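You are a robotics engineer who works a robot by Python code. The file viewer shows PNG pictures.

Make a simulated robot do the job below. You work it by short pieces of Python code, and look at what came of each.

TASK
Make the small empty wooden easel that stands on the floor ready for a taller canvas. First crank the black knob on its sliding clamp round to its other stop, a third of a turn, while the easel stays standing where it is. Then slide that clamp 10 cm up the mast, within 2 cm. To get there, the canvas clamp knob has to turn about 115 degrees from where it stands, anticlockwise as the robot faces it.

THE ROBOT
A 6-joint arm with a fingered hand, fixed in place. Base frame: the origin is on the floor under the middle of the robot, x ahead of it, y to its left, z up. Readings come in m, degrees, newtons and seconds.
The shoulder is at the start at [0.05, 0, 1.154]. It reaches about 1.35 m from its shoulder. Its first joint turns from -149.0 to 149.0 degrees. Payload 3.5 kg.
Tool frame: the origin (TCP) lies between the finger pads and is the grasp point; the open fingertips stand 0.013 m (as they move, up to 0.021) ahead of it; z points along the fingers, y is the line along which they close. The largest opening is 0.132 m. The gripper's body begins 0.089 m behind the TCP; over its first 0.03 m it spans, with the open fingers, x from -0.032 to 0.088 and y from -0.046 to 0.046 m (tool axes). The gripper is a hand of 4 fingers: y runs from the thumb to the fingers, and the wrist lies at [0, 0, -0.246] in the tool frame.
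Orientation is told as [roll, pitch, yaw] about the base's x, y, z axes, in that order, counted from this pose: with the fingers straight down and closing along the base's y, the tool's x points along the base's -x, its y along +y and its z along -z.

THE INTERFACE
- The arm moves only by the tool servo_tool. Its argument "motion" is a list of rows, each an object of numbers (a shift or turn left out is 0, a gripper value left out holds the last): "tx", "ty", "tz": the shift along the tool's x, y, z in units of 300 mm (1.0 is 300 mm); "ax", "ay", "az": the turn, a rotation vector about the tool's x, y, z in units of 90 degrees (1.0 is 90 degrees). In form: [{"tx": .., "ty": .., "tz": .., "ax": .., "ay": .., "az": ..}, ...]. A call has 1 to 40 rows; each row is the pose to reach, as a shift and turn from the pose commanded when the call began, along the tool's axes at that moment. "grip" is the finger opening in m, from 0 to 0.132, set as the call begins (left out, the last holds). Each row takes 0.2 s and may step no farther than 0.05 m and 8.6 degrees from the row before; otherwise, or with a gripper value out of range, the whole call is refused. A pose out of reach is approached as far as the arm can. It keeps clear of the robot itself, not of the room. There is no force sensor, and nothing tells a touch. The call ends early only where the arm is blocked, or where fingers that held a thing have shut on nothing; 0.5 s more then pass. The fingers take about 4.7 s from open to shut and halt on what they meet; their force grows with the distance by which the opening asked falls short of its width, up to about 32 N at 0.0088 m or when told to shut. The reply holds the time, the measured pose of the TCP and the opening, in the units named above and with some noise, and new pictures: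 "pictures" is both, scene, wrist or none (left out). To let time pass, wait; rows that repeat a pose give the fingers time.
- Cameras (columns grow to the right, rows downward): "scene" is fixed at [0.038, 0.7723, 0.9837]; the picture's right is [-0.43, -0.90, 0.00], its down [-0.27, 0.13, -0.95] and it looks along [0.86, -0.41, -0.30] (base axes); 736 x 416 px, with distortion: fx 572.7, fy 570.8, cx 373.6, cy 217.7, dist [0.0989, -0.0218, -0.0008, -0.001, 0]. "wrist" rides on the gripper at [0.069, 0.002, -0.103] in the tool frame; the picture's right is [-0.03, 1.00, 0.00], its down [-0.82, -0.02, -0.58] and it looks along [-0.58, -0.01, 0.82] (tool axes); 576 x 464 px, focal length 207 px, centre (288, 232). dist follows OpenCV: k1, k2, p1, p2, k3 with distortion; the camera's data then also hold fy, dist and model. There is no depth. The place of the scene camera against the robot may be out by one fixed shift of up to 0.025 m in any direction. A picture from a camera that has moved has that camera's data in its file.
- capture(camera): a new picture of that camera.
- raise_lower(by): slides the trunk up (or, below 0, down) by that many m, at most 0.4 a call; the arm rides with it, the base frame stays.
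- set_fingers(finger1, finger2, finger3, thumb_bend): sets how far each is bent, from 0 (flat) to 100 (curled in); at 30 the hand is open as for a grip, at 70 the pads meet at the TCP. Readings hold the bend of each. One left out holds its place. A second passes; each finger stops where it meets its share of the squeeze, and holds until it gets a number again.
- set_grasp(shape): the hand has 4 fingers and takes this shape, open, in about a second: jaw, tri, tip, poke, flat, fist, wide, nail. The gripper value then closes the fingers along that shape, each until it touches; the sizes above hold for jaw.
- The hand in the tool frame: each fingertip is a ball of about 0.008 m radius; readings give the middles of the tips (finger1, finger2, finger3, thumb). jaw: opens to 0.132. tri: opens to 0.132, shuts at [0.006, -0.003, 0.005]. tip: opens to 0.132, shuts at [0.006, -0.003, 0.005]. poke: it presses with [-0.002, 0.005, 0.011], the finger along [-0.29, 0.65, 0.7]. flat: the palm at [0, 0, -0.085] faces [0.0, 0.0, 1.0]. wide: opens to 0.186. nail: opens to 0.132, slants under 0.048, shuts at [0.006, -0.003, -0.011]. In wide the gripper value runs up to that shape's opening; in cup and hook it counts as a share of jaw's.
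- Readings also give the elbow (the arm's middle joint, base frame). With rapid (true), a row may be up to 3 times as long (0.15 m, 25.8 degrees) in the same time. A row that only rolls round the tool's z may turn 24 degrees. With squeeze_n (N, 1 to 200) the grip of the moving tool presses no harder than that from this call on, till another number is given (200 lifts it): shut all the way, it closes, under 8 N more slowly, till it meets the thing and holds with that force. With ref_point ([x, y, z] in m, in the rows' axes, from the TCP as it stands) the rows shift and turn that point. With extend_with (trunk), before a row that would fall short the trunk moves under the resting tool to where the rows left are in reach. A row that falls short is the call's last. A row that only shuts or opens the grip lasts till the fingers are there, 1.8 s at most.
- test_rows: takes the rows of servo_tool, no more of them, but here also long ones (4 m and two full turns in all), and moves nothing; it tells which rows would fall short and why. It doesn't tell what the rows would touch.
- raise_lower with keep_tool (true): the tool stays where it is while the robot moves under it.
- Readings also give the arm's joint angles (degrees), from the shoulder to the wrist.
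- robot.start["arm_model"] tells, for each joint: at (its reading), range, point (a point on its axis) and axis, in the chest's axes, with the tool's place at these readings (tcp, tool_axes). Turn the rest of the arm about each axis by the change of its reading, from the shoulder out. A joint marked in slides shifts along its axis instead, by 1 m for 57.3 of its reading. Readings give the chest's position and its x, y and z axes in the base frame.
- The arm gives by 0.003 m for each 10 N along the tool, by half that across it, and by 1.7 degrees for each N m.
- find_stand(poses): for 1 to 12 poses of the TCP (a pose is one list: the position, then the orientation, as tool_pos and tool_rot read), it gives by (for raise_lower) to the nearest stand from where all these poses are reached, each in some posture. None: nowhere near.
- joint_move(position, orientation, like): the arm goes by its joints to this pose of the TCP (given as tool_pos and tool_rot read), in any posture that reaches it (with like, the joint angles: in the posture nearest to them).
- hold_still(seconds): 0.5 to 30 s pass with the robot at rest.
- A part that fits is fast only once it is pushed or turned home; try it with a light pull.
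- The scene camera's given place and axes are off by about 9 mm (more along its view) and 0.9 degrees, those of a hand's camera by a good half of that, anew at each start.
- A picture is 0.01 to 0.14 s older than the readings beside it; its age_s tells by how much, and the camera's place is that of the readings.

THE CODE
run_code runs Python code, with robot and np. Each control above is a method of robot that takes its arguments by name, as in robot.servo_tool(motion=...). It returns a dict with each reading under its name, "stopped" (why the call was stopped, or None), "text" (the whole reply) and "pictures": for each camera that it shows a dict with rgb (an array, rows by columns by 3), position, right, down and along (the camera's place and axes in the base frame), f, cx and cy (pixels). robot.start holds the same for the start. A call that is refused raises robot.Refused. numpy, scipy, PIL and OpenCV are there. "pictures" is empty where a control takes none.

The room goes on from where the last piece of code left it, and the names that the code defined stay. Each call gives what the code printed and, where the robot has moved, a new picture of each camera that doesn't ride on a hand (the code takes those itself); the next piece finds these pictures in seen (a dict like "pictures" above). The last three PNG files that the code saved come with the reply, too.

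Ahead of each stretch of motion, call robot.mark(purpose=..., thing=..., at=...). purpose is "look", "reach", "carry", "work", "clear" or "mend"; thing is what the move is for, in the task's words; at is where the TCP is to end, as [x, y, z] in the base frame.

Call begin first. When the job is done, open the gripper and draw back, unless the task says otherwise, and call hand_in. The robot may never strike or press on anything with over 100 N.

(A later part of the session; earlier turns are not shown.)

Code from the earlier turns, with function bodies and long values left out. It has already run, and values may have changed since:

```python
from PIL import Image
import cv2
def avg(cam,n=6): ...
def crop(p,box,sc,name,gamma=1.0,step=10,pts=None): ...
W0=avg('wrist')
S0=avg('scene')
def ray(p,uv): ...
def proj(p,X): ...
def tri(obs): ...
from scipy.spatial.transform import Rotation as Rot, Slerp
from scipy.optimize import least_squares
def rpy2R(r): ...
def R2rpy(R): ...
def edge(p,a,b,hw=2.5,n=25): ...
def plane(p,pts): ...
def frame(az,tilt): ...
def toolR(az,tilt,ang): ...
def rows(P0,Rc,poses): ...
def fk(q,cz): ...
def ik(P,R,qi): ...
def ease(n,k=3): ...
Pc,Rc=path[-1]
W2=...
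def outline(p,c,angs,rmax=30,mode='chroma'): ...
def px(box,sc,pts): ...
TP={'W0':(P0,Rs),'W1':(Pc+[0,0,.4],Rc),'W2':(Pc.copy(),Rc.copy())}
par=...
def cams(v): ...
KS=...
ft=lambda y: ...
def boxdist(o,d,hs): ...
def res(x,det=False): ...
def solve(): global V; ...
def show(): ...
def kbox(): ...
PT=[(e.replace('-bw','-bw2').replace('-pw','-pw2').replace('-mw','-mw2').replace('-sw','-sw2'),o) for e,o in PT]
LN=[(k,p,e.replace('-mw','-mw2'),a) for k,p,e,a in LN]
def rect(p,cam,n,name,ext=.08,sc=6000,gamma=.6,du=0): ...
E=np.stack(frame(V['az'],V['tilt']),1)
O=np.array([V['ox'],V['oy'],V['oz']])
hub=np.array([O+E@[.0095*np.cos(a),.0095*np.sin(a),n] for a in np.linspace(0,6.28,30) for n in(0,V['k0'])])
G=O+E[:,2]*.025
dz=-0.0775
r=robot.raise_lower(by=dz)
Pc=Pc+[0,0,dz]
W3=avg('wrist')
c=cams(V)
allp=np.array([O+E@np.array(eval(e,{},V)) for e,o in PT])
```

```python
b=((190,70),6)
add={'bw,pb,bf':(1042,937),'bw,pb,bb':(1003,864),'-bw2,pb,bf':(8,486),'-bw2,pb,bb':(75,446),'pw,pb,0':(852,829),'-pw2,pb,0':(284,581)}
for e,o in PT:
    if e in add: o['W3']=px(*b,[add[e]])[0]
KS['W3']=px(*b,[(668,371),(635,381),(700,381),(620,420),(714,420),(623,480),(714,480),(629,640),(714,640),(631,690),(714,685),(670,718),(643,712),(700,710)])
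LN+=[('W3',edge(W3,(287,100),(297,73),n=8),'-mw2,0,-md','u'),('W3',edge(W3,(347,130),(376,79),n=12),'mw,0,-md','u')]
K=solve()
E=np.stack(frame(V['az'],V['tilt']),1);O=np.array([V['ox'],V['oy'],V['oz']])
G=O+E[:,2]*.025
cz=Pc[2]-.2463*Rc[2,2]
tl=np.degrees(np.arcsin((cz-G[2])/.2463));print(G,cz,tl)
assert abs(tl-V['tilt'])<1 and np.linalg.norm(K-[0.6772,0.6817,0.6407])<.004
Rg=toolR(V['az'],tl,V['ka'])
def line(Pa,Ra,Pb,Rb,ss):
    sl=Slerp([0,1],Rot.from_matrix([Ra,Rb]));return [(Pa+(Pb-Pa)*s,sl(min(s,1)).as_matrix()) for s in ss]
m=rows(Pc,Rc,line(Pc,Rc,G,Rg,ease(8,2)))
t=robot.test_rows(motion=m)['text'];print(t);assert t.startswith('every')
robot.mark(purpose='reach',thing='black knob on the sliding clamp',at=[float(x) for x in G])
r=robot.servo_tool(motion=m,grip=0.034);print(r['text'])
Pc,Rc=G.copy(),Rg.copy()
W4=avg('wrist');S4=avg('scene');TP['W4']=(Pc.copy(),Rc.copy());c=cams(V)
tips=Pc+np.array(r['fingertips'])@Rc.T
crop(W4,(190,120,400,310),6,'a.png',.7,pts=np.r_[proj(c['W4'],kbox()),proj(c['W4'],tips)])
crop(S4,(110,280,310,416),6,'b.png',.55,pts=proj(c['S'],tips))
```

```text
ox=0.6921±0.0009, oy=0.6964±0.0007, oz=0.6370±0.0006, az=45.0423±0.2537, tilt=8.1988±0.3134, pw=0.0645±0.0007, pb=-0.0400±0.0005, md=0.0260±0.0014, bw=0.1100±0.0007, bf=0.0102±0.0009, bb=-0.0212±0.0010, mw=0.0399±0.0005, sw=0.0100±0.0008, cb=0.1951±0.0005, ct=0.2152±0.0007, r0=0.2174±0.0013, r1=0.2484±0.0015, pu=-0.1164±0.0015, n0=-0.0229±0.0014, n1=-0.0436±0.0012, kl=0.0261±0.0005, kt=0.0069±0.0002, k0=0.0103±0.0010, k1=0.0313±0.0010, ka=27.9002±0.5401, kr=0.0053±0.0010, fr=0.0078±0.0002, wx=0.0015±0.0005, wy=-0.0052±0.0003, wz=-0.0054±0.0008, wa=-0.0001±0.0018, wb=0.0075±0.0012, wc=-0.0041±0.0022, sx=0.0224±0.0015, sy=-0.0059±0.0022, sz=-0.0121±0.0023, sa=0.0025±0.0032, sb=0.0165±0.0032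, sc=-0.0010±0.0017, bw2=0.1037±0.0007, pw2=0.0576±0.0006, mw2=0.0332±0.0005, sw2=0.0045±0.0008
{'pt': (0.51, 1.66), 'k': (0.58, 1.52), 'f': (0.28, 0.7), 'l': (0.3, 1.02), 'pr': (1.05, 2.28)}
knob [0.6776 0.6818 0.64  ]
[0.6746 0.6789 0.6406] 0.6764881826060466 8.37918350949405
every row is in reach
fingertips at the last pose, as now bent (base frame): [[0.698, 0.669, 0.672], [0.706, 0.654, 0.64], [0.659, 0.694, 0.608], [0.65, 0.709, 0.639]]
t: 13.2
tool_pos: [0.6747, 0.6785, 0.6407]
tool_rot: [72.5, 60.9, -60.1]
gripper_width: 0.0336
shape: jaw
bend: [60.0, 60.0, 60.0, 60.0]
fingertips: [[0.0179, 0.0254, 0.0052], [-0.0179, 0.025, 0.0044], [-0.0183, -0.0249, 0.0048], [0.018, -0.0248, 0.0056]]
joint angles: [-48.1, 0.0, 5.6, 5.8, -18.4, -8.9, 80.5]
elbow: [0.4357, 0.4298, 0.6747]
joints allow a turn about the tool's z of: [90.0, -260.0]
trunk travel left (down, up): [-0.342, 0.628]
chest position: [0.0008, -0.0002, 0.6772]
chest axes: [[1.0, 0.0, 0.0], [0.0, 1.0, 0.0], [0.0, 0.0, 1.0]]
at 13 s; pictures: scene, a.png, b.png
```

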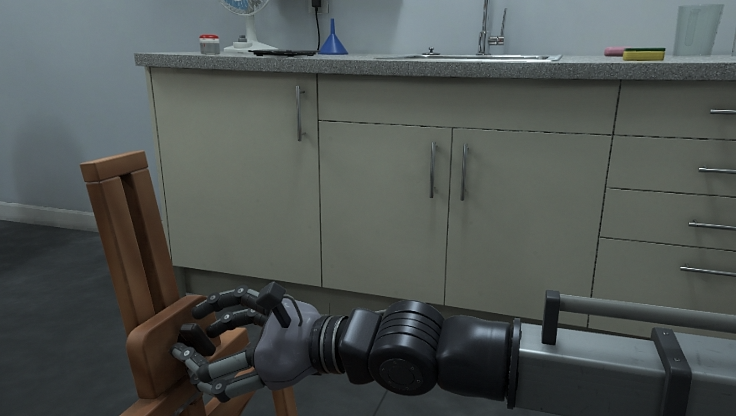

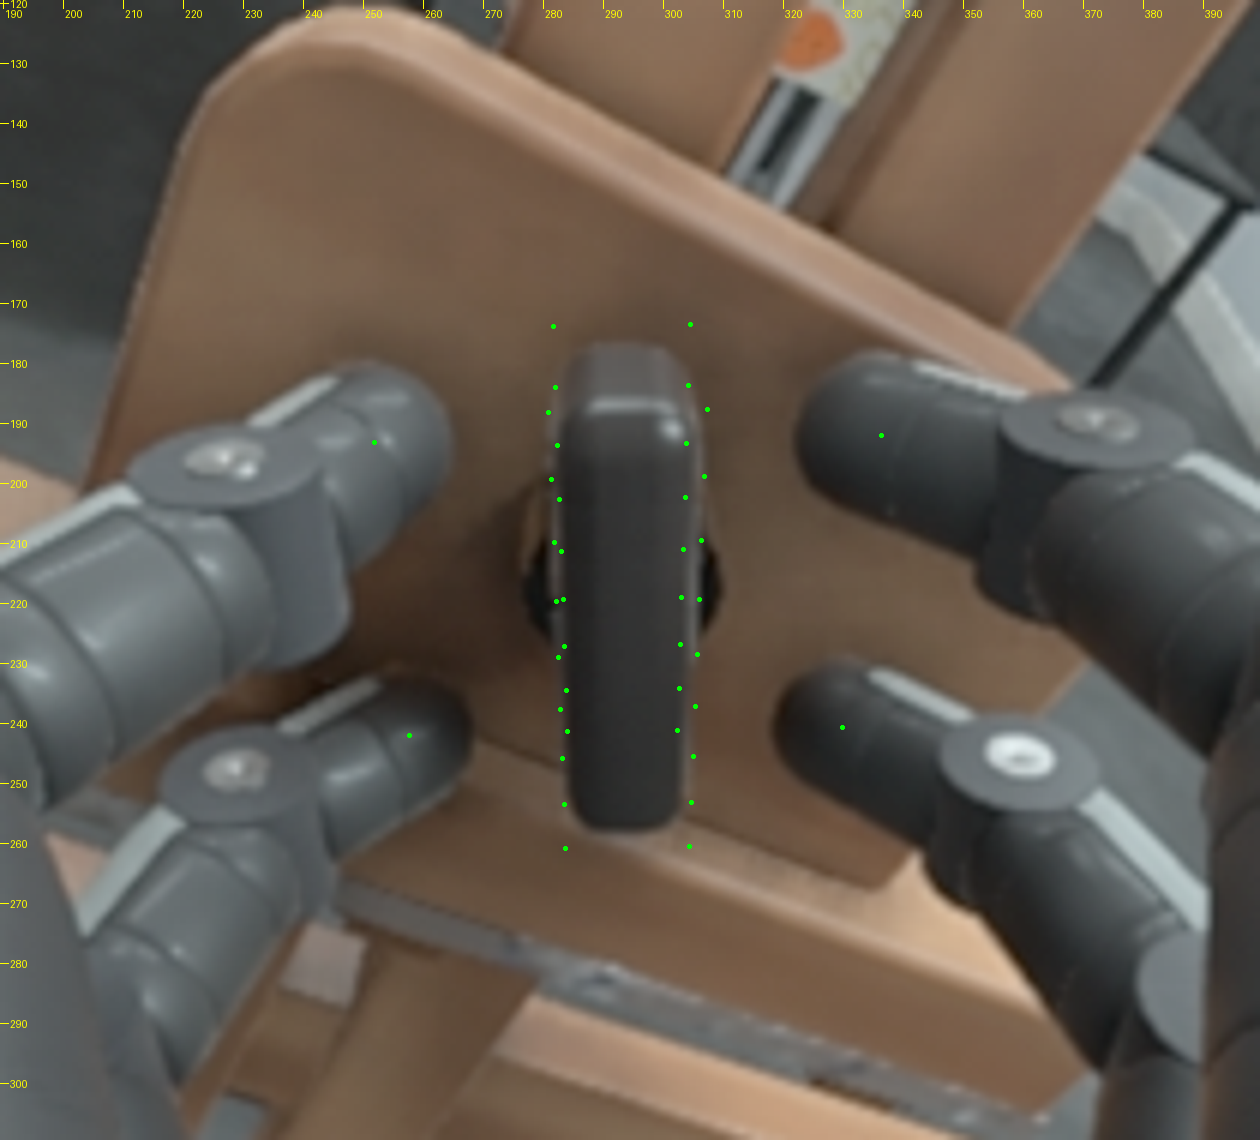

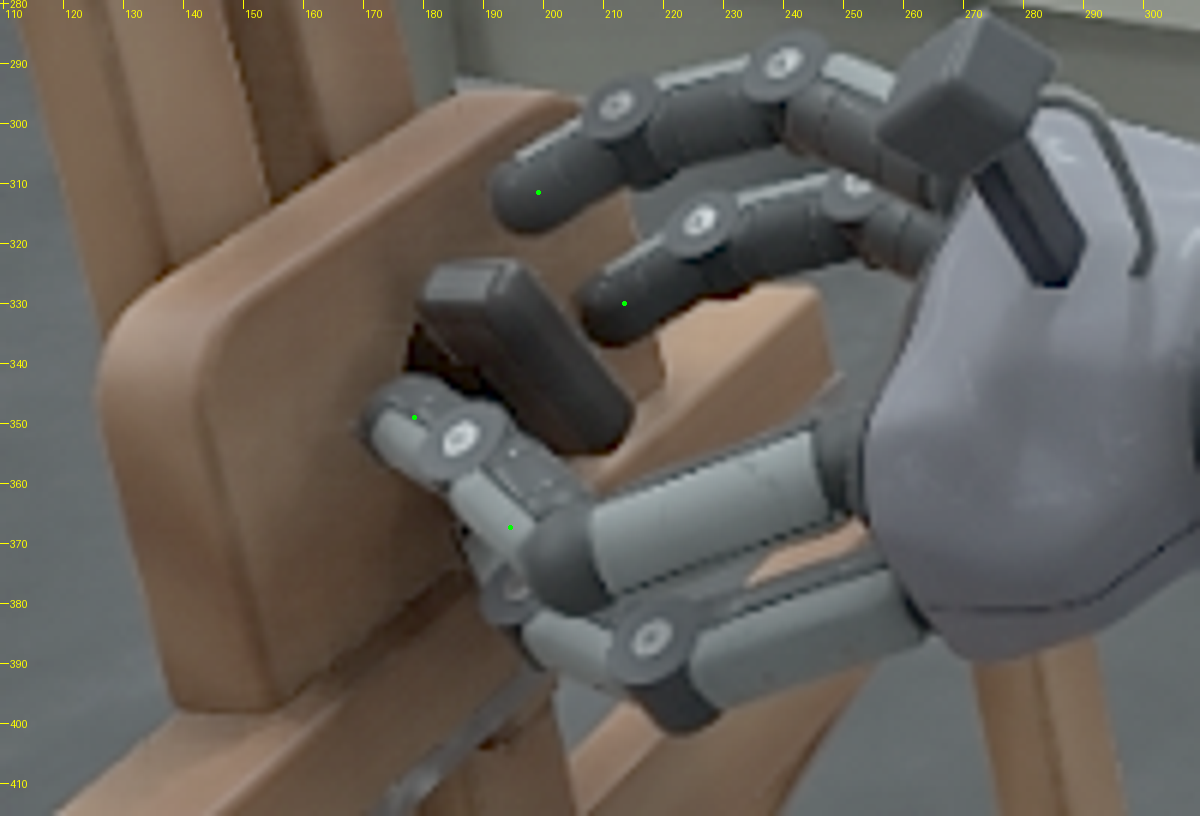

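```python
r=robot.servo_tool(motion=[{}] if False else [{'tx':0.0}],grip=0.0,squeeze_n=28);print(r['text'])
W5=avg('wrist',3);S5=avg('scene',3)
crop(W5,(190,120,400,310),5,'a.png',.7)
crop(S5,(110,280,310,416),5,'b.png',.55)
def shift(A,B,box):
    a=cv2.cvtColor(A['rgb'],cv2.COLOR_RGB2GRAY).astype(np.float32);b=cv2.cvtColor(B['rgb'],cv2.COLOR_RGB2GRAY).astype(np.float32)
    w=np.array([[1,0,box[0]],[0,1,box[1]]],np.float32)
    cc,w=cv2.findTransformECC(a[box[1]:box[3],box[0]:box[2]],b,w,cv2.MOTION_TRANSLATION);return np.round(w[:,2]-box[:2],2),round(cc,3)
CAP=(70,140,160,190)
print(shift(S0,S5,CAP))
```

```text
t: 14.9
tool_pos: [0.6753, 0.6788, 0.6405]
tool_rot: [72.6, 60.6, -59.9]
gripper_width: 0.0071
shape: jaw
bend: [68.0, 68.0, 69.0, 69.0]
fingertips: [[0.0185, 0.0119, 0.006], [-0.0181, 0.0115, 0.004], [-0.0182, -0.0114, 0.0038], [0.0173, -0.0113, 0.0053]]
joint angles: [-48.1, 0.0, 5.7, 5.8, -18.0, -8.8, 80.0]
elbow: [0.4357, 0.4298, 0.6747]
joints allow a turn about the tool's z of: [90.0, -260.0]
trunk travel left (down, up): [-0.342, 0.628]
chest position: [0.0009, -0.0, 0.6771]
chest axes: [[1.0, 0.0, -0.0002], [0.0, 1.0, -0.0004], [0.0002, 0.0004, 1.0]]
(array([-0.06,  0.04]), 0.999)
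at 15 s; pictures: scene, a.png, b.png
```

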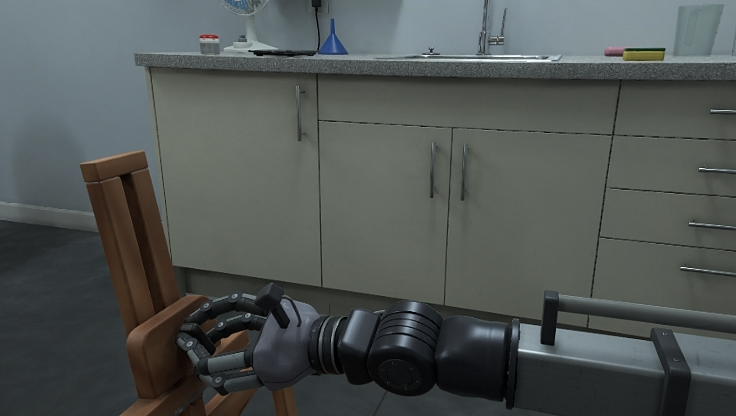

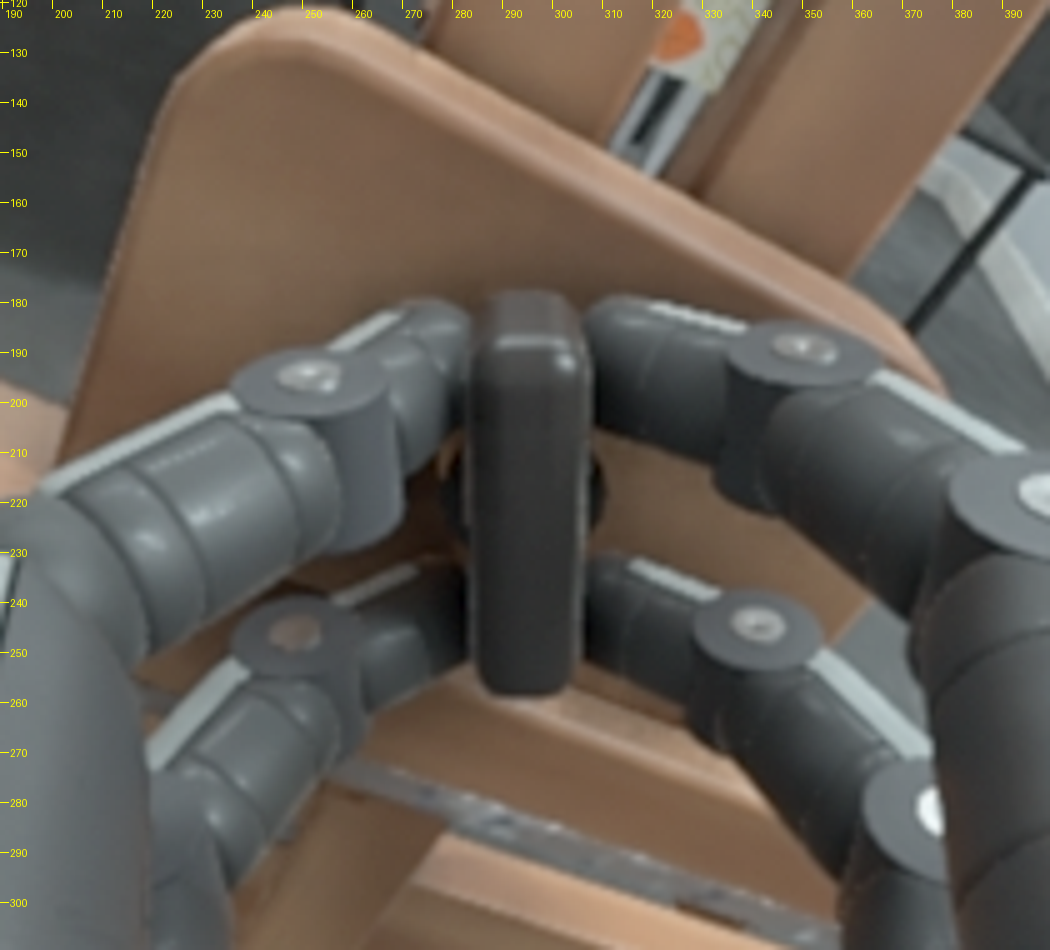

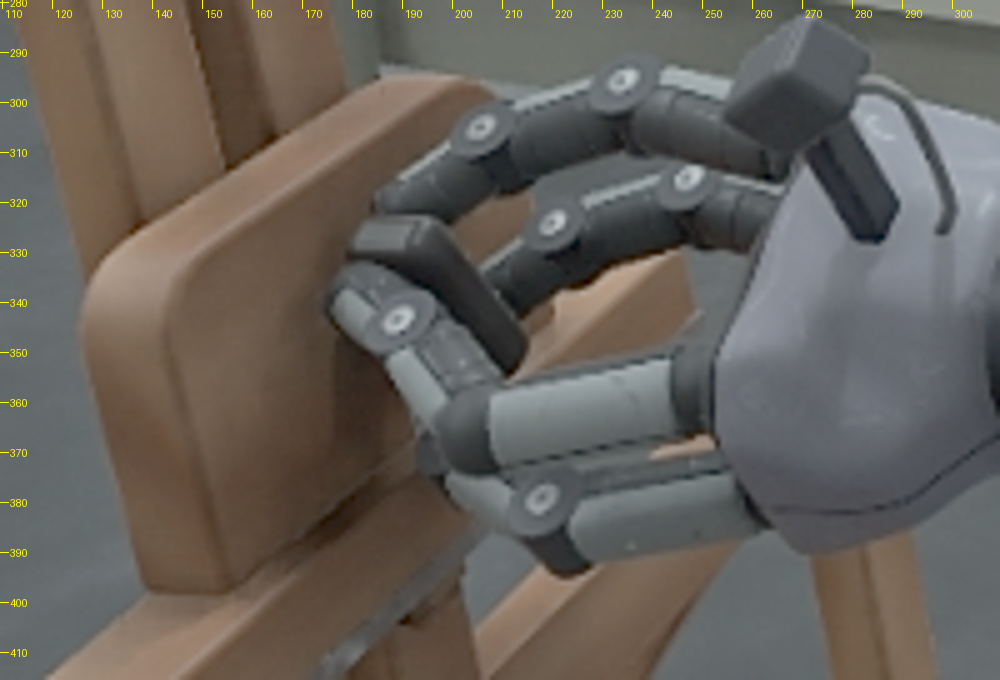

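```python
v=np.r_[2,4,6,[7.5]*12,6,4,3,2,2];ang=np.cumsum(v);print(ang)
m=[{'az':float(-a/90)} for a in ang]
t=robot.test_rows(motion=m)['text'];print(t);assert t.startswith('every')
robot.mark(purpose='work',thing='black knob on the sliding clamp',at=[float(x) for x in Pc])
r=robot.servo_tool(motion=m);print(r['text'],r['stopped'])
Rc=Rc@Rot.from_euler('z',-ang[-1],degrees=True).as_matrix()
W6=avg('wrist');S6=avg('scene');TP['W6']=(Pc.copy(),Rc.copy());c=cams(V)
print(shift(S0,S6,CAP),Rot.from_matrix(Rg.T@rpy2R(r['tool_rot'])).as_rotvec(degrees=True))
crop(W6,(190,120,400,310),5,'a.png',.7)
crop(S6,(110,280,310,416),5,'b.png',.55)
rect(W6,c['W6'],.029,'c.png')
```

```text
[  2.    6.   12.   19.5  27.   34.5  42.   49.5  57.   64.5  72.   79.5
  87.   94.5 102.  108.  112.  115.  117.  119. ]
every row is in reach
fingertips at the last pose, as now bent (base frame): [[0.663, 0.695, 0.631], [0.68, 0.683, 0.661], [0.692, 0.669, 0.649], [0.676, 0.68, 0.619]]
t: 19.4
tool_pos: [0.6745, 0.6774, 0.6413]
tool_rot: [74.4, -56.2, -32.0]
gripper_width: 0.0074
shape: jaw
bend: [68.0, 68.0, 68.0, 68.0]
fingertips: [[0.0183, 0.0134, 0.005], [-0.0181, 0.0115, 0.004], [-0.0182, -0.0114, 0.0038], [0.019, -0.0097, 0.0044]]
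joint angles: [-48.2, 0.0, 5.7, 5.8, -20.4, -9.1, -36.5]
elbow: [0.4364, 0.432, 0.6758]
joints allow a turn about the tool's z of: [210.0, -140.0]
trunk travel left (down, up): [-0.342, 0.628]
chest position: [0.0009, -0.0002, 0.6772]
chest axes: [[1.0, 0.0, -0.0002], [0.0, 1.0, -0.0001], [0.0002, 0.0001, 1.0]] None
(array([-0.04,  0.04]), 0.999) [   0.2652   -0.1364 -119.2709]
at 19 s; pictures: scene, a.png, b.png, c.png
```

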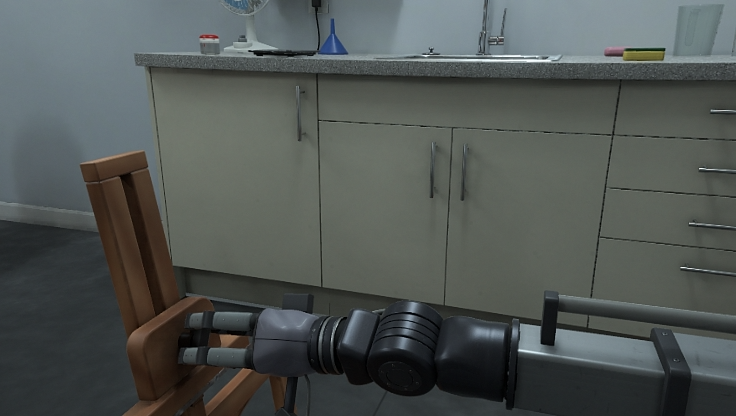

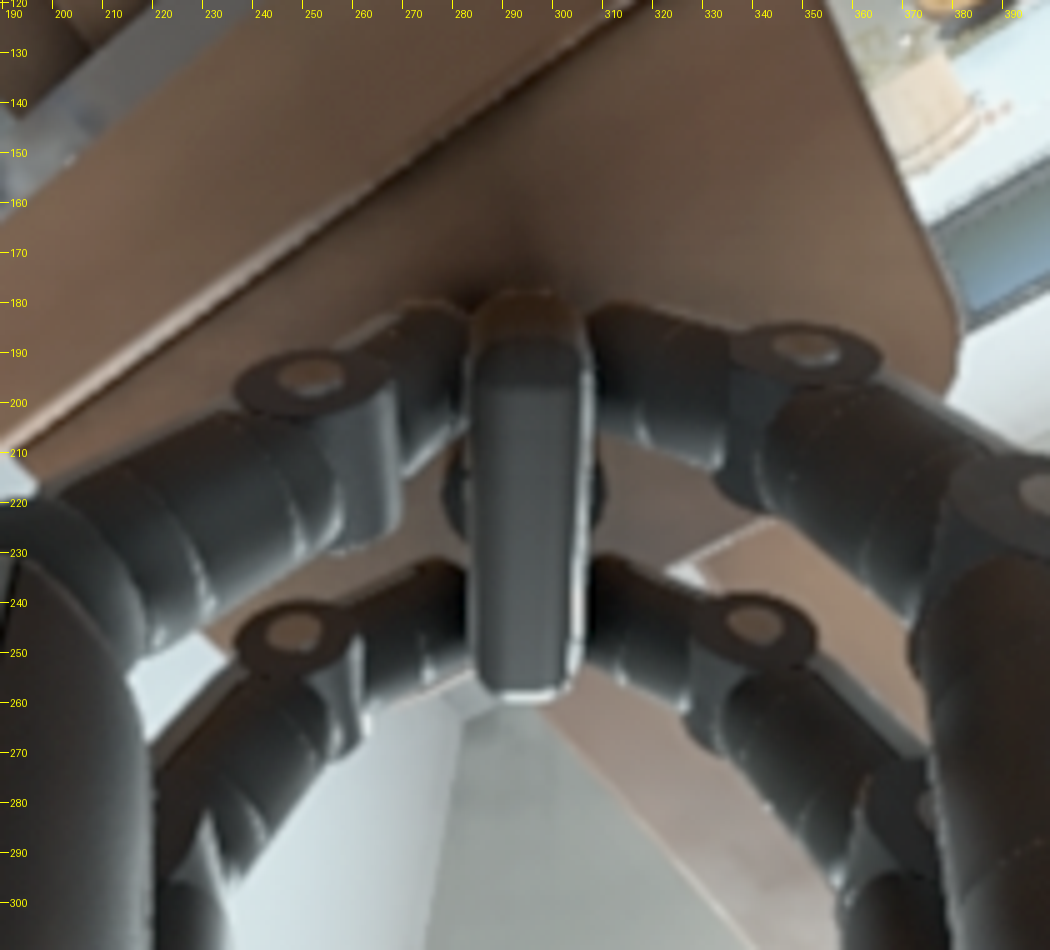

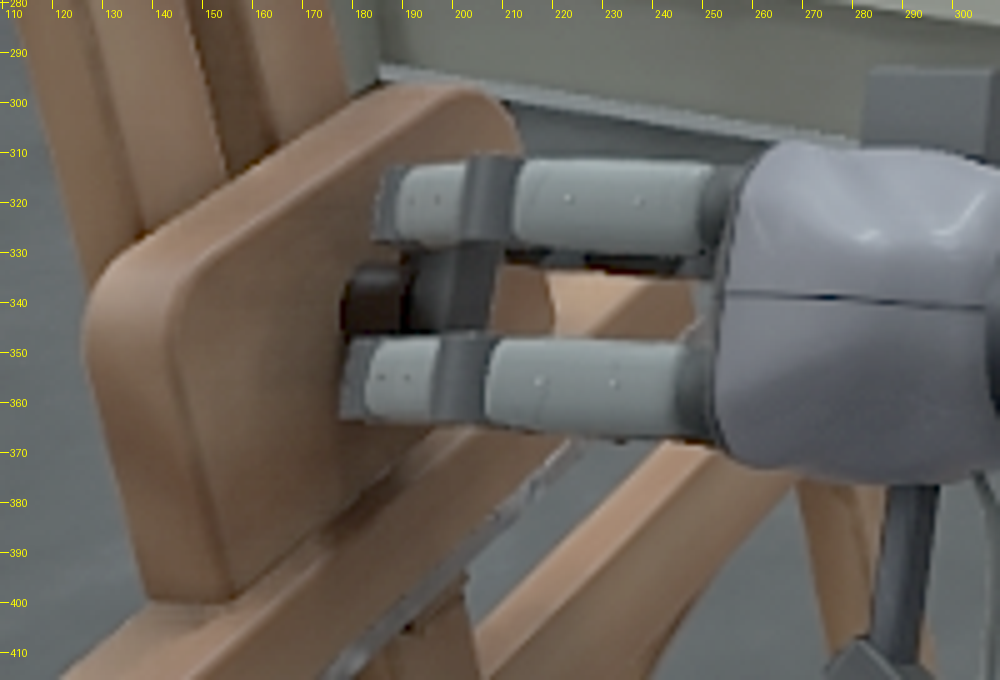

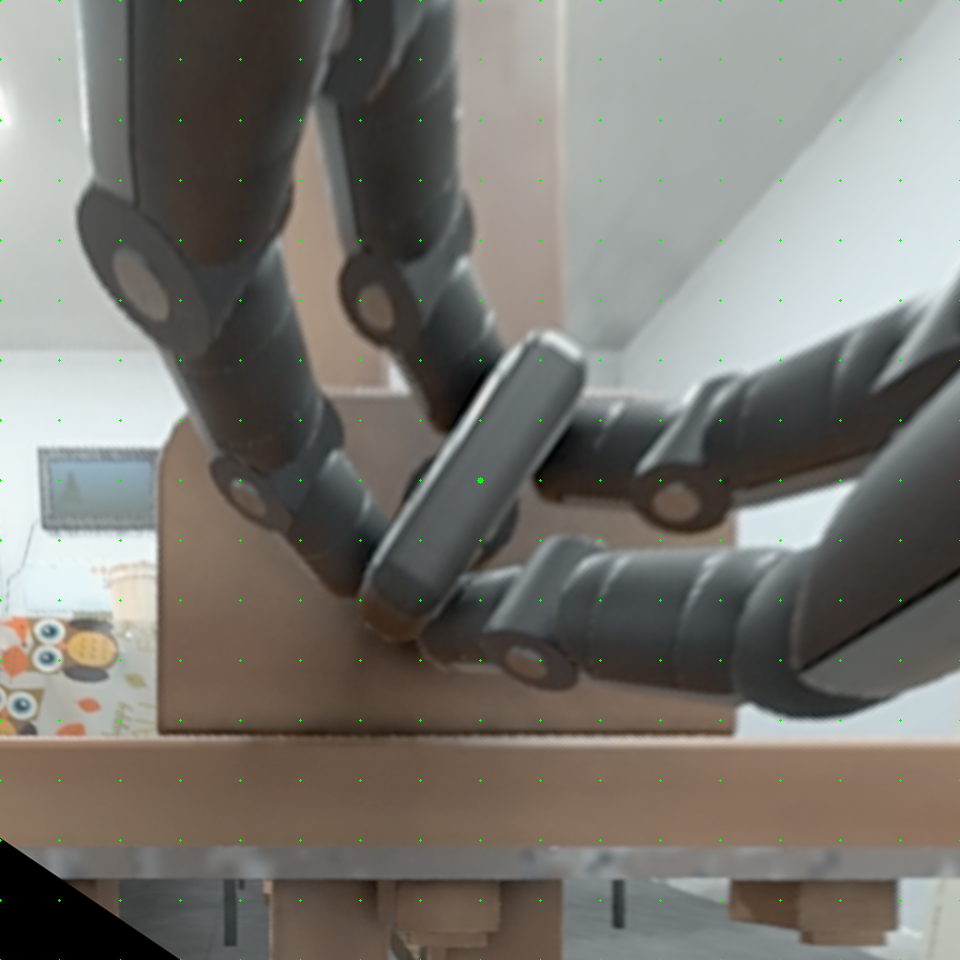

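```python
def kang(W,key):
    c=cams(V)[key];P,R=TP[key];out=[]
    for a,b in(((283.2,196),(285,250)),((307.5,196),(305.5,250))):
        pts=edge(W,a,b,hw=2.5);X=[]
        for uv in pts:
            o,d=ray(c,uv);o=R.T@(o-P);d=R.T@d;X.append(o+d*(-.002-o[2])/d[2])
        X=np.array(X);k=np.polyfit(X[:,0],X[:,1],1);out.append((round(np.degrees(k[0]),2),round(k[1]*1000,2)))
    return out
print(kang(W5,'W4'),kang(W6,'W6'))
PL=(118,315,150,405);print(shift(S0,S5,PL),shift(S0,S6,PL))
r=robot.servo_tool(motion=[{'az':-2/90},{'az':-4/90}]);print(r['text'],r['stopped'])
Rc=Rc@Rot.from_euler('z',-4,degrees=True).as_matrix()
W7=avg('wrist');S7=avg('scene');TP['W7']=(Pc.copy(),Rc.copy());c=cams(V)
print(shift(S0,S7,CAP),shift(S0,S7,PL),Rot.from_matrix(Rg.T@rpy2R(r['tool_rot'])).as_rotvec(degrees=True),kang(W7,'W7'))
crop(W6,(250,165,340,275),8,'a.png',.55)
crop(W7,(250,165,340,275),8,'b.png',.55)
rect(W7,c['W7'],.029,'c.png')
```

```text
[(np.float64(1.34), np.float64(-6.84)), (np.float64(-0.18), np.float64(7.82))] [(np.float64(0.69), np.float64(-6.97)), (np.float64(-0.82), np.float64(7.77))]
(array([-0.04,  0.02]), 0.999) (array([0.46, 1.72]), 0.997)
t: 20.3
tool_pos: [0.6745, 0.6775, 0.6415]
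tool_rot: [72.9, -59.6, -30.2]
gripper_width: 0.0073
shape: jaw
bend: [67.0, 68.0, 68.0, 68.0]
fingertips: [[0.0183, 0.0134, 0.005], [-0.018, 0.0117, 0.004], [-0.0176, -0.0118, 0.0044], [0.019, -0.0097, 0.0044]]
joint angles: [-48.1, 0.0, 5.7, 5.8, -19.2, -9.0, -41.2]
elbow: [0.4368, 0.432, 0.6766]
joints allow a turn about the tool's z of: [210.0, -130.0]
trunk travel left (down, up): [-0.342, 0.628]
chest position: [0.0009, -0.0001, 0.6772]
chest axes: [[1.0, 0.0, -0.0003], [0.0, 1.0, -0.0001], [0.0003, 0.0001, 1.0]] None
(array([-0.05,  0.04]), 0.999) (array([0.45, 1.76]), 0.997) [   0.2156   -0.1269 -122.8025] [(np.float64(2.07), np.float64(-6.83)), (np.float64(0.68), np.float64(7.67))]
at 20 s; pictures: scene, a.png, b.png, c.png
```

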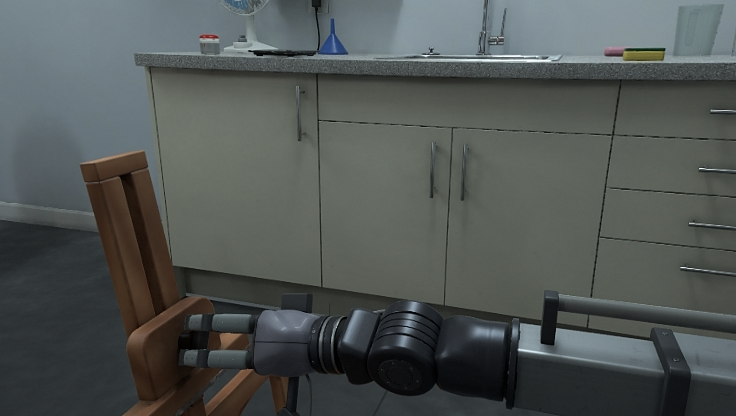

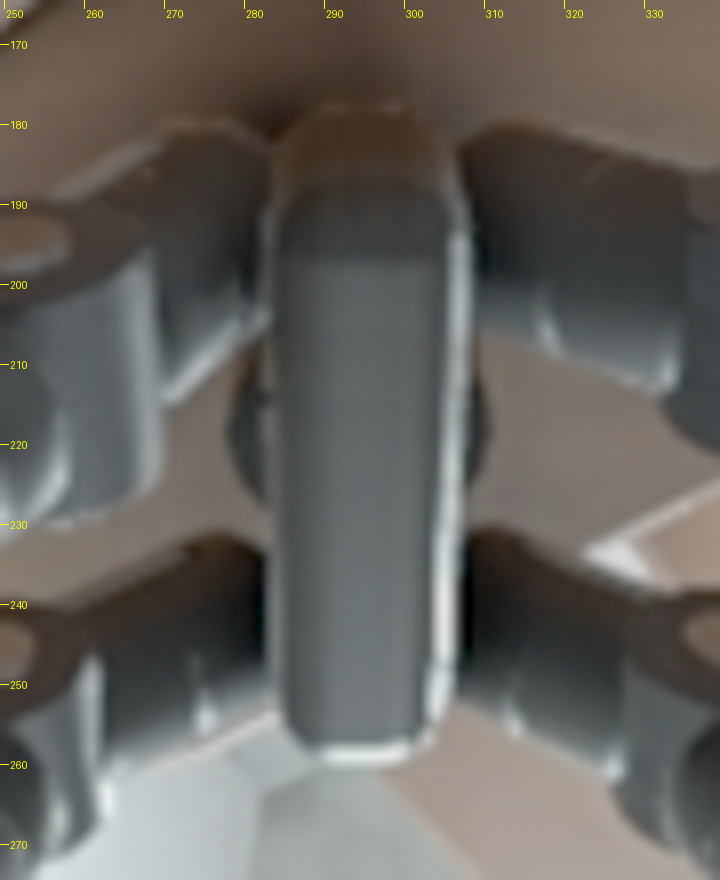

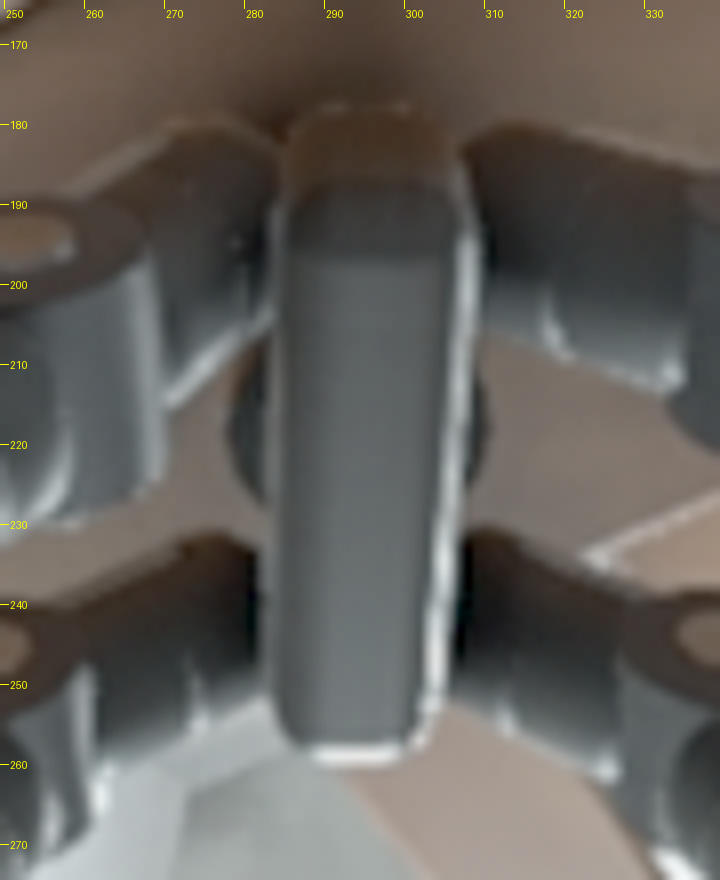

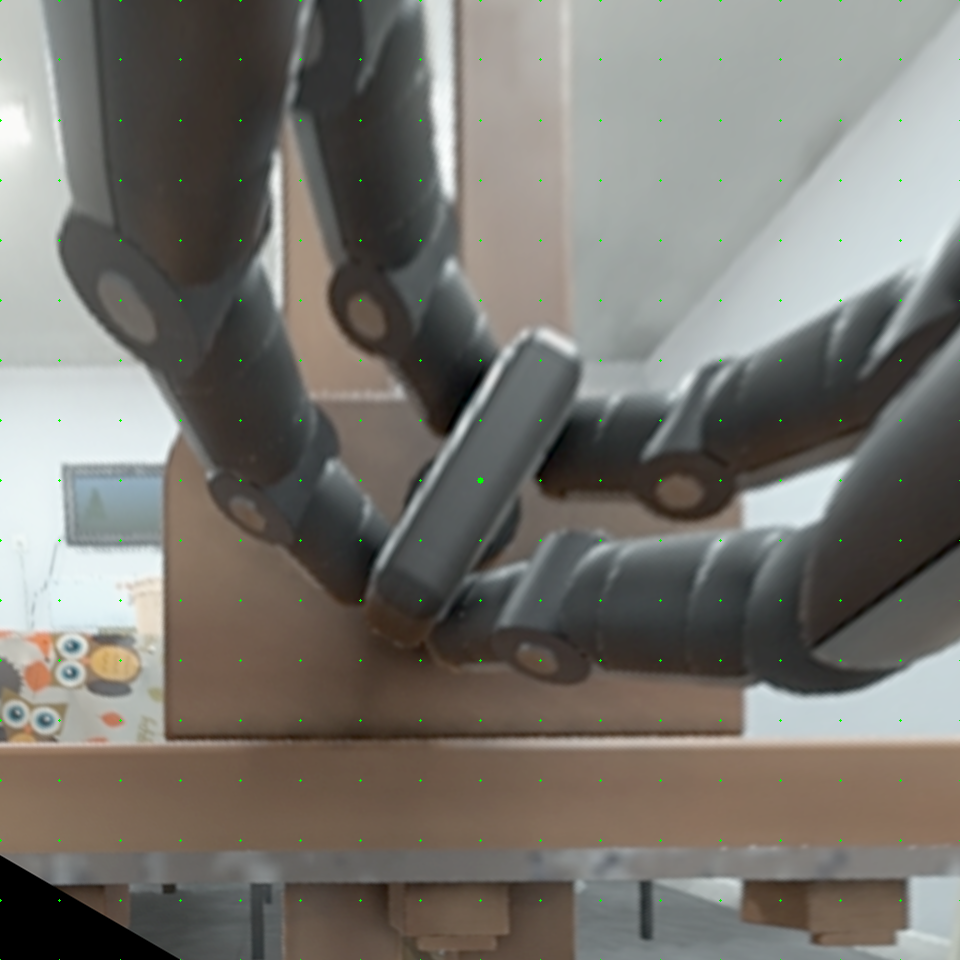

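```python
u_=E[:,1];h=np.array([u_[0],u_[1],0]);h/=np.linalg.norm(h)
tot=.102*u_;Pend=Pc+tot;DZ=tot[2];DF=tot@h
robot.mark(purpose='work',thing='sliding clamp',at=[float(x) for x in Pend])
def chk(tag,r):
    S=avg('scene',1);s,cc=shift(S0,S,(70,140,160,180));print(tag,r['t'],r['tool_pos'],np.round(Pc,4),r['gripper_width'],r['stopped'],s,cc)
    return r['stopped'] is None and np.abs(s).max()<4
def up(d):
    global Pc
    r=robot.raise_lower(by=float(d));Pc=Pc+[0,0,d];return chk('up',r)
def fw(d,roll=0):
    global Pc,Rc
    Rn=Rc@Rot.from_euler('z',roll,degrees=True).as_matrix()
    r=robot.servo_tool(motion=rows(Pc,Rc,[(Pc+h*d,Rn)]));Pc=Pc+h*d;Rc=Rn;return chk('fw',r)
ok=up(DZ/8) and fw(DF/4,1) and up(DZ/4) and fw(DF/4) and up(DZ/4) and fw(DF/4) and up(DZ/4) and fw(DF/4) and up(DZ/8)
print(ok)
W8=avg('wrist');S8=avg('scene');TP['W8']=(Pc.copy(),Rc.copy());c=cams(V)
print(kang(W8,'W8'))
crop(W8,(190,120,400,310),5,'a.png',.7)
crop(S8,(60,135,320,416),4,'b.png',.55,20)
```

```text
up 21.1 [0.6769, 0.6803, 0.6509] [0.6746 0.6789 0.6532] 0.0073 None [-0.05  0.04] 0.999
fw 21.5 [0.6776, 0.6794, 0.6521] [0.6772 0.6815 0.6532] 0.0074 None [-0.06  0.03] 0.999
up 22.3 [0.6797, 0.6827, 0.6774] [0.6772 0.6815 0.6785] 0.0074 None [-0.06  0.02] 0.999
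fw 22.7 [0.6799, 0.6829, 0.6774] [0.6798 0.684  0.6785] 0.0074 None [-0.06  0.03] 0.999
up 23.7 [0.6822, 0.6856, 0.7016] [0.6798 0.684  0.7037] 0.0074 None [-0.04  0.03] 0.999
fw 24.1 [0.6823, 0.6857, 0.7015] [0.6824 0.6866 0.7037] 0.0074 None [-0.06  0.04] 0.999
up 25.1 [0.6851, 0.6894, 0.7286] [0.6824 0.6866 0.7289] 0.0074 None [-0.04  0.03] 0.999
fw 25.4 [0.6854, 0.6896, 0.7286] [0.6849 0.6892 0.7289] 0.0074 None [-0.05  0.04] 0.999
up 26.1 [0.6867, 0.6892, 0.7408] [0.6849 0.6892 0.7416] 0.0074 None [-0.04  0.04] 0.999
True
[(np.float64(1.45), np.float64(-6.94)), (np.float64(0.18), np.float64(7.66))]
at 26 s; pictures: scene, a.png, b.png
```

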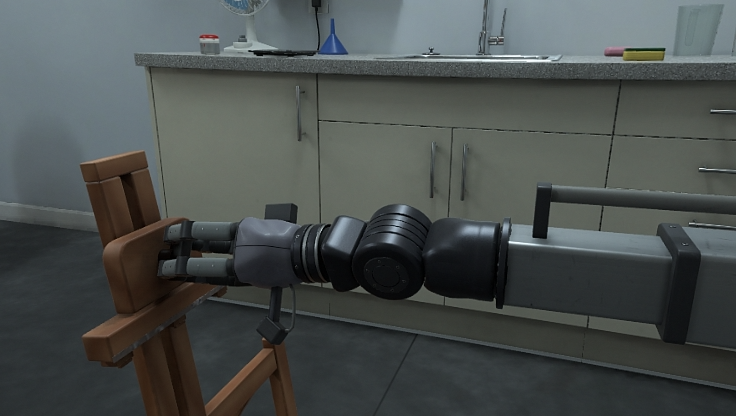

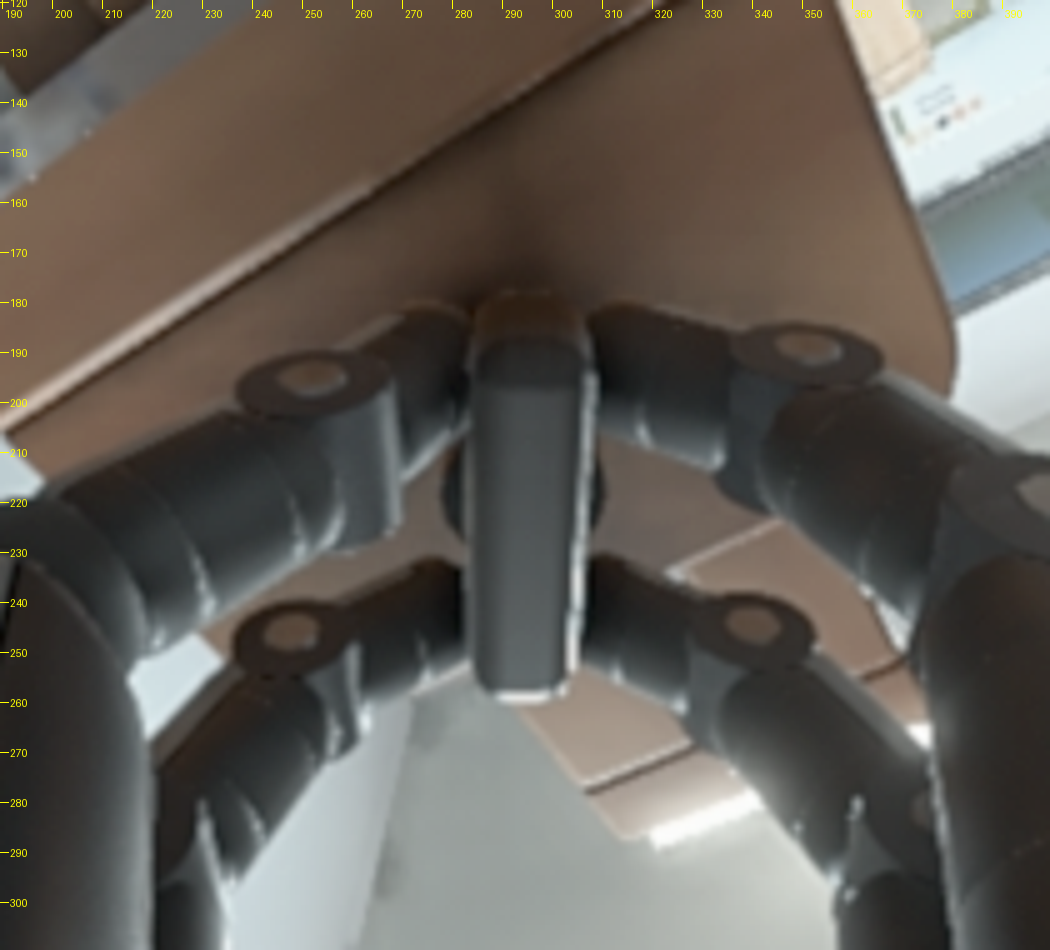

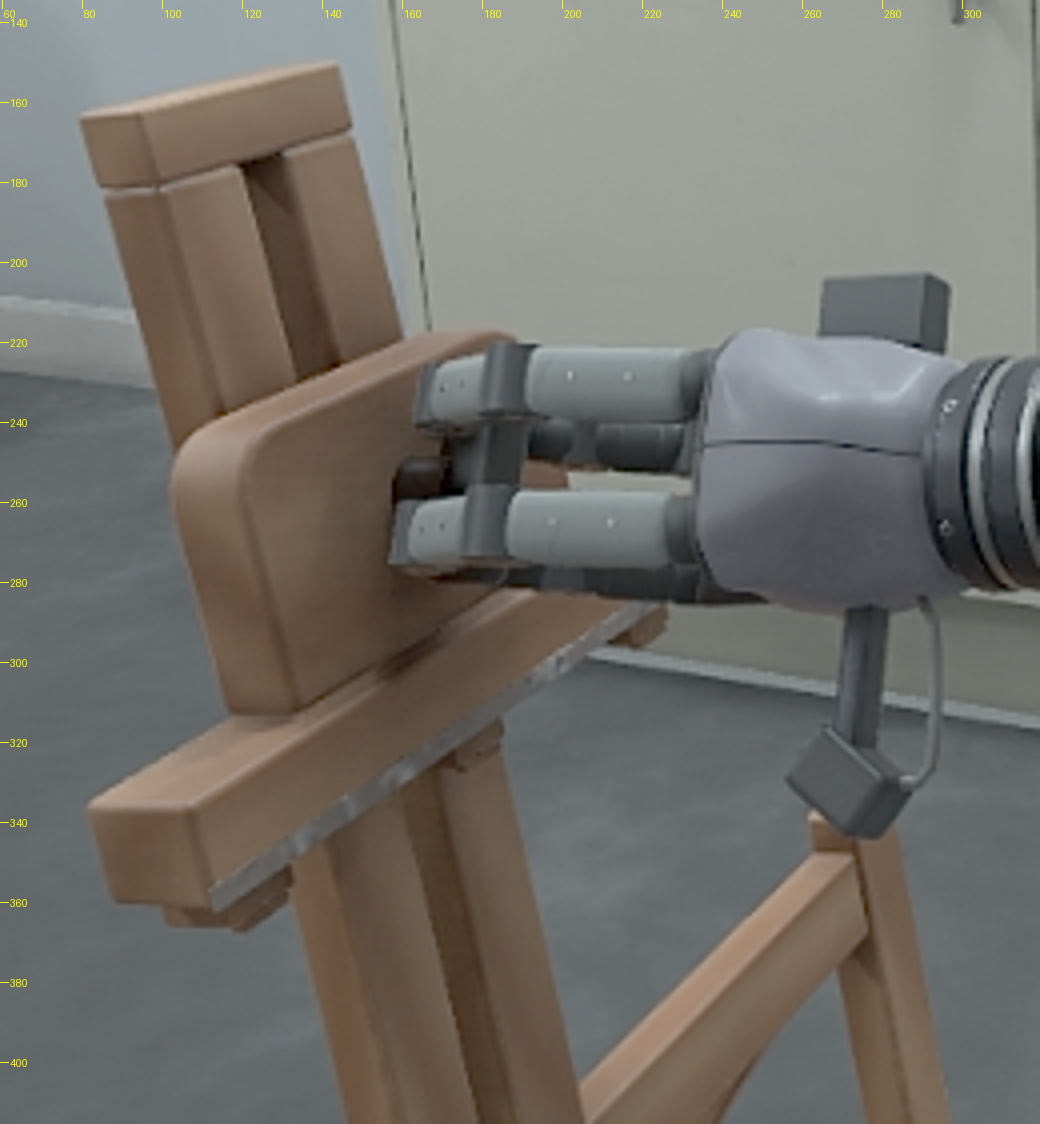

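```python
def travel(uv):
    f=lambda s,uv:proj(c['S'],O+E@[-V['pw2'],V['pb']+s[0],0])[0]-uv
    return least_squares(f,[.1],args=(np.array(uv),)).x[0]-least_squares(f,[0.01],args=(np.array((156,398)),)).x[0]
d=travel((133.5,312));print(d);assert abs(d-.1)<.008
Pout=Pc-h*.11
robot.mark(purpose='clear',thing='black knob on the sliding clamp',at=[float(x) for x in Pout])
r=robot.servo_tool(motion=[{'tx':0.0}],grip=0.024);print(r['text'])
W9=avg('wrist');S9=avg('scene');TP['W9']=(Pc.copy(),Rc.copy());c=cams(V)
PB=(78,300,135,365)
print(shift(S8,S9,PB),shift(S0,S9,CAP))
crop(W9,(190,120,400,310),5,'a.png',.7)
rect(W9,c['W9'],.029,'c.png',du=.1)
```

```text
0.10070249041658937
t: 27.4
tool_pos: [0.6863, 0.6876, 0.7416]
tool_rot: [73.7, -59.1, -30.8]
gripper_width: 0.0261
shape: jaw
bend: [63.0, 63.0, 63.0, 62.0]
fingertips: [[0.0181, 0.0191, 0.0051], [-0.0173, 0.0201, 0.0047], [-0.0178, -0.0199, 0.005], [0.0182, -0.0203, 0.0048]]
joint angles: [-48.0, 0.0, 6.1, 6.2, -19.2, -8.8, -40.7]
elbow: [0.4481, 0.441, 0.7792]
joints allow a turn about the tool's z of: [210.0, -130.0]
trunk travel left (down, up): [-0.443, 0.527]
chest position: [-0.0005, -0.0013, 0.7774]
chest axes: [[1.0, 0.0, 0.0], [0.0, 1.0, 0.0], [0.0, 0.0, 1.0]]
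(array([-0.12, -0.26]), 0.998) (array([-0.05,  0.06]), 0.999)
at 27 s; pictures: scene, a.png, c.png
```

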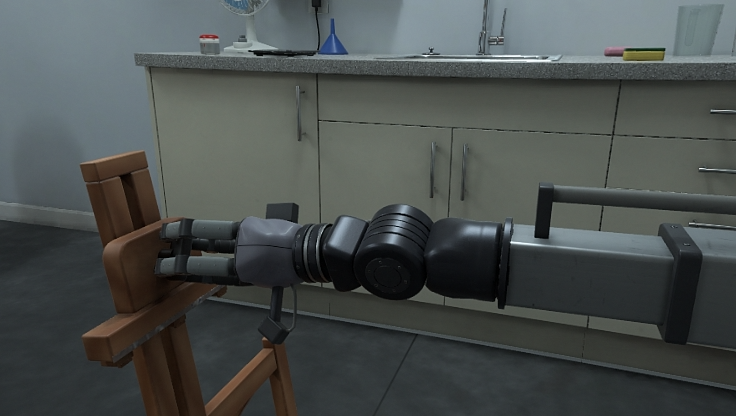

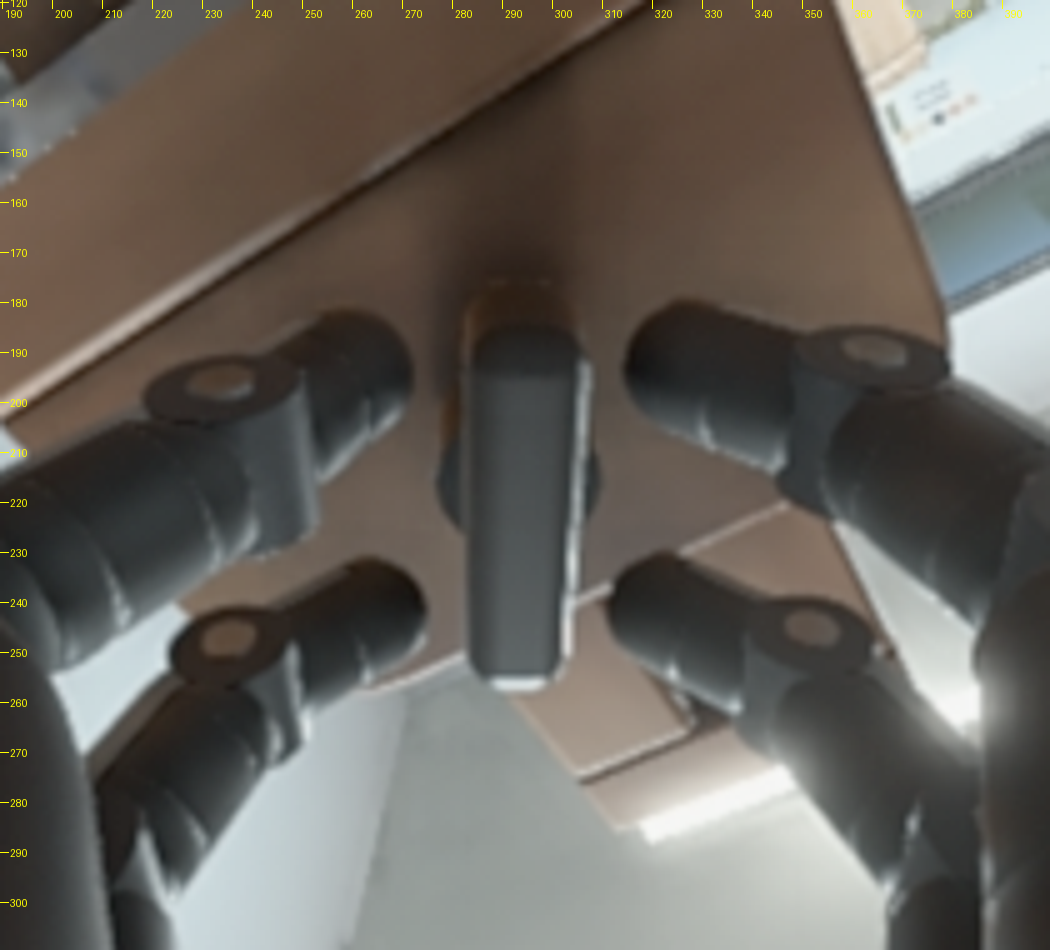

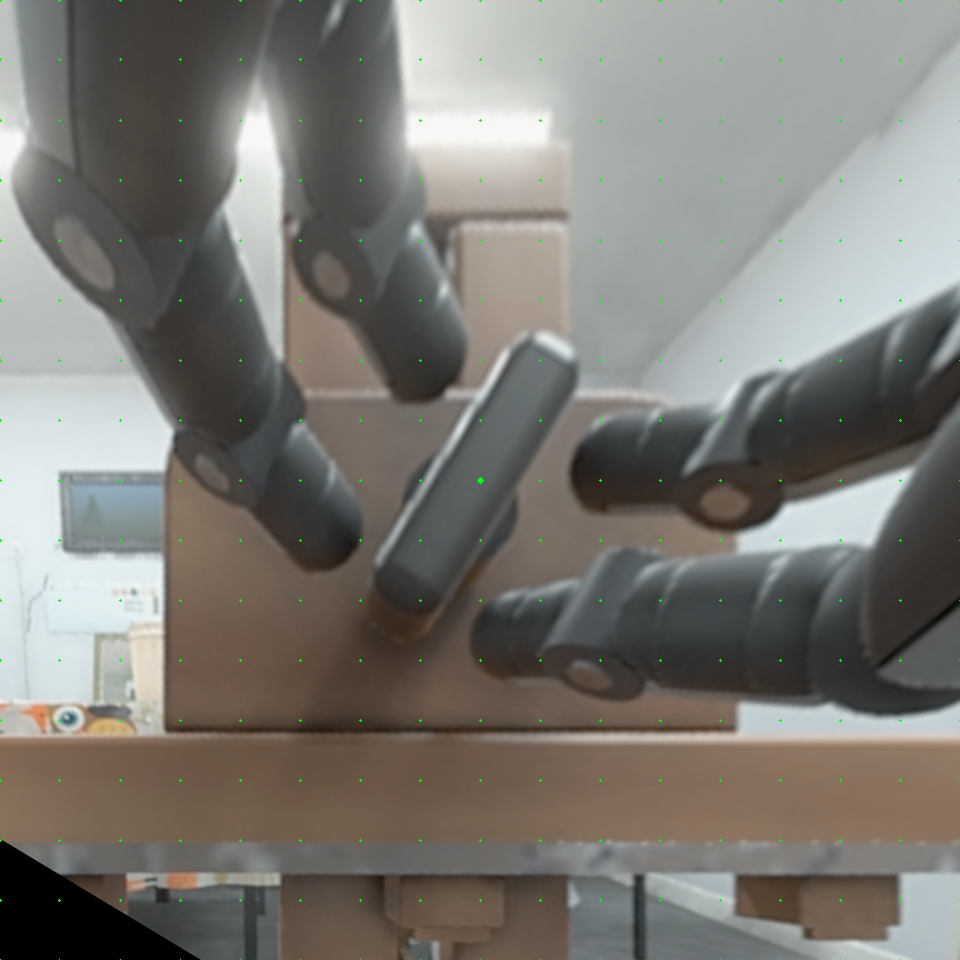

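```python
Pout=Pc-h*.14
m=rows(Pc,Rc,line(Pc,Rc,Pout,Rc,ease(9,2)))
t=robot.test_rows(motion=m)['text'];assert t.startswith('every'),t
robot.mark(purpose='clear',thing='black knob on the sliding clamp',at=[float(x) for x in Pout])
r=robot.servo_tool(motion=m,grip=0.075);print(r['text'])
Pc=Pout
WA=avg('wrist');SA=avg('scene');TP['WA']=(Pc.copy(),Rc.copy());c=cams(V)
print(shift(S9,SA,PB),shift(S0,SA,CAP))
rect(WA,c['WA'],.029,'a.png',du=.1)
crop(SA,(60,135,320,416),4,'b.png',.55,20)
```

```text
t: 29.6
tool_pos: [0.5859, 0.5896, 0.7416]
tool_rot: [73.8, -59.1, -30.8]
gripper_width: 0.0732
shape: jaw
bend: [48.0, 48.0, 48.0, 48.0]
fingertips: [[0.0176, 0.0453, 0.0054], [-0.0189, 0.0445, 0.0056], [-0.0184, -0.0449, 0.0052], [0.018, -0.0458, 0.0051]]
joint angles: [-48.9, 0.0, 2.0, 2.1, -23.9, -9.0, -35.8]
elbow: [0.3491, 0.3433, 0.7756]
joints allow a turn about the tool's z of: [210.0, -140.0]
trunk travel left (down, up): [-0.443, 0.527]
chest position: [-0.0005, -0.0013, 0.7774]
chest axes: [[1.0, 0.0, 0.0], [0.0, 1.0, 0.0], [0.0, 0.0, 1.0]]
(array([0.01, 0.04]), 0.99) (array([-0.05,  0.06]), 0.999)
at 30 s; pictures: scene, a.png, b.png
```

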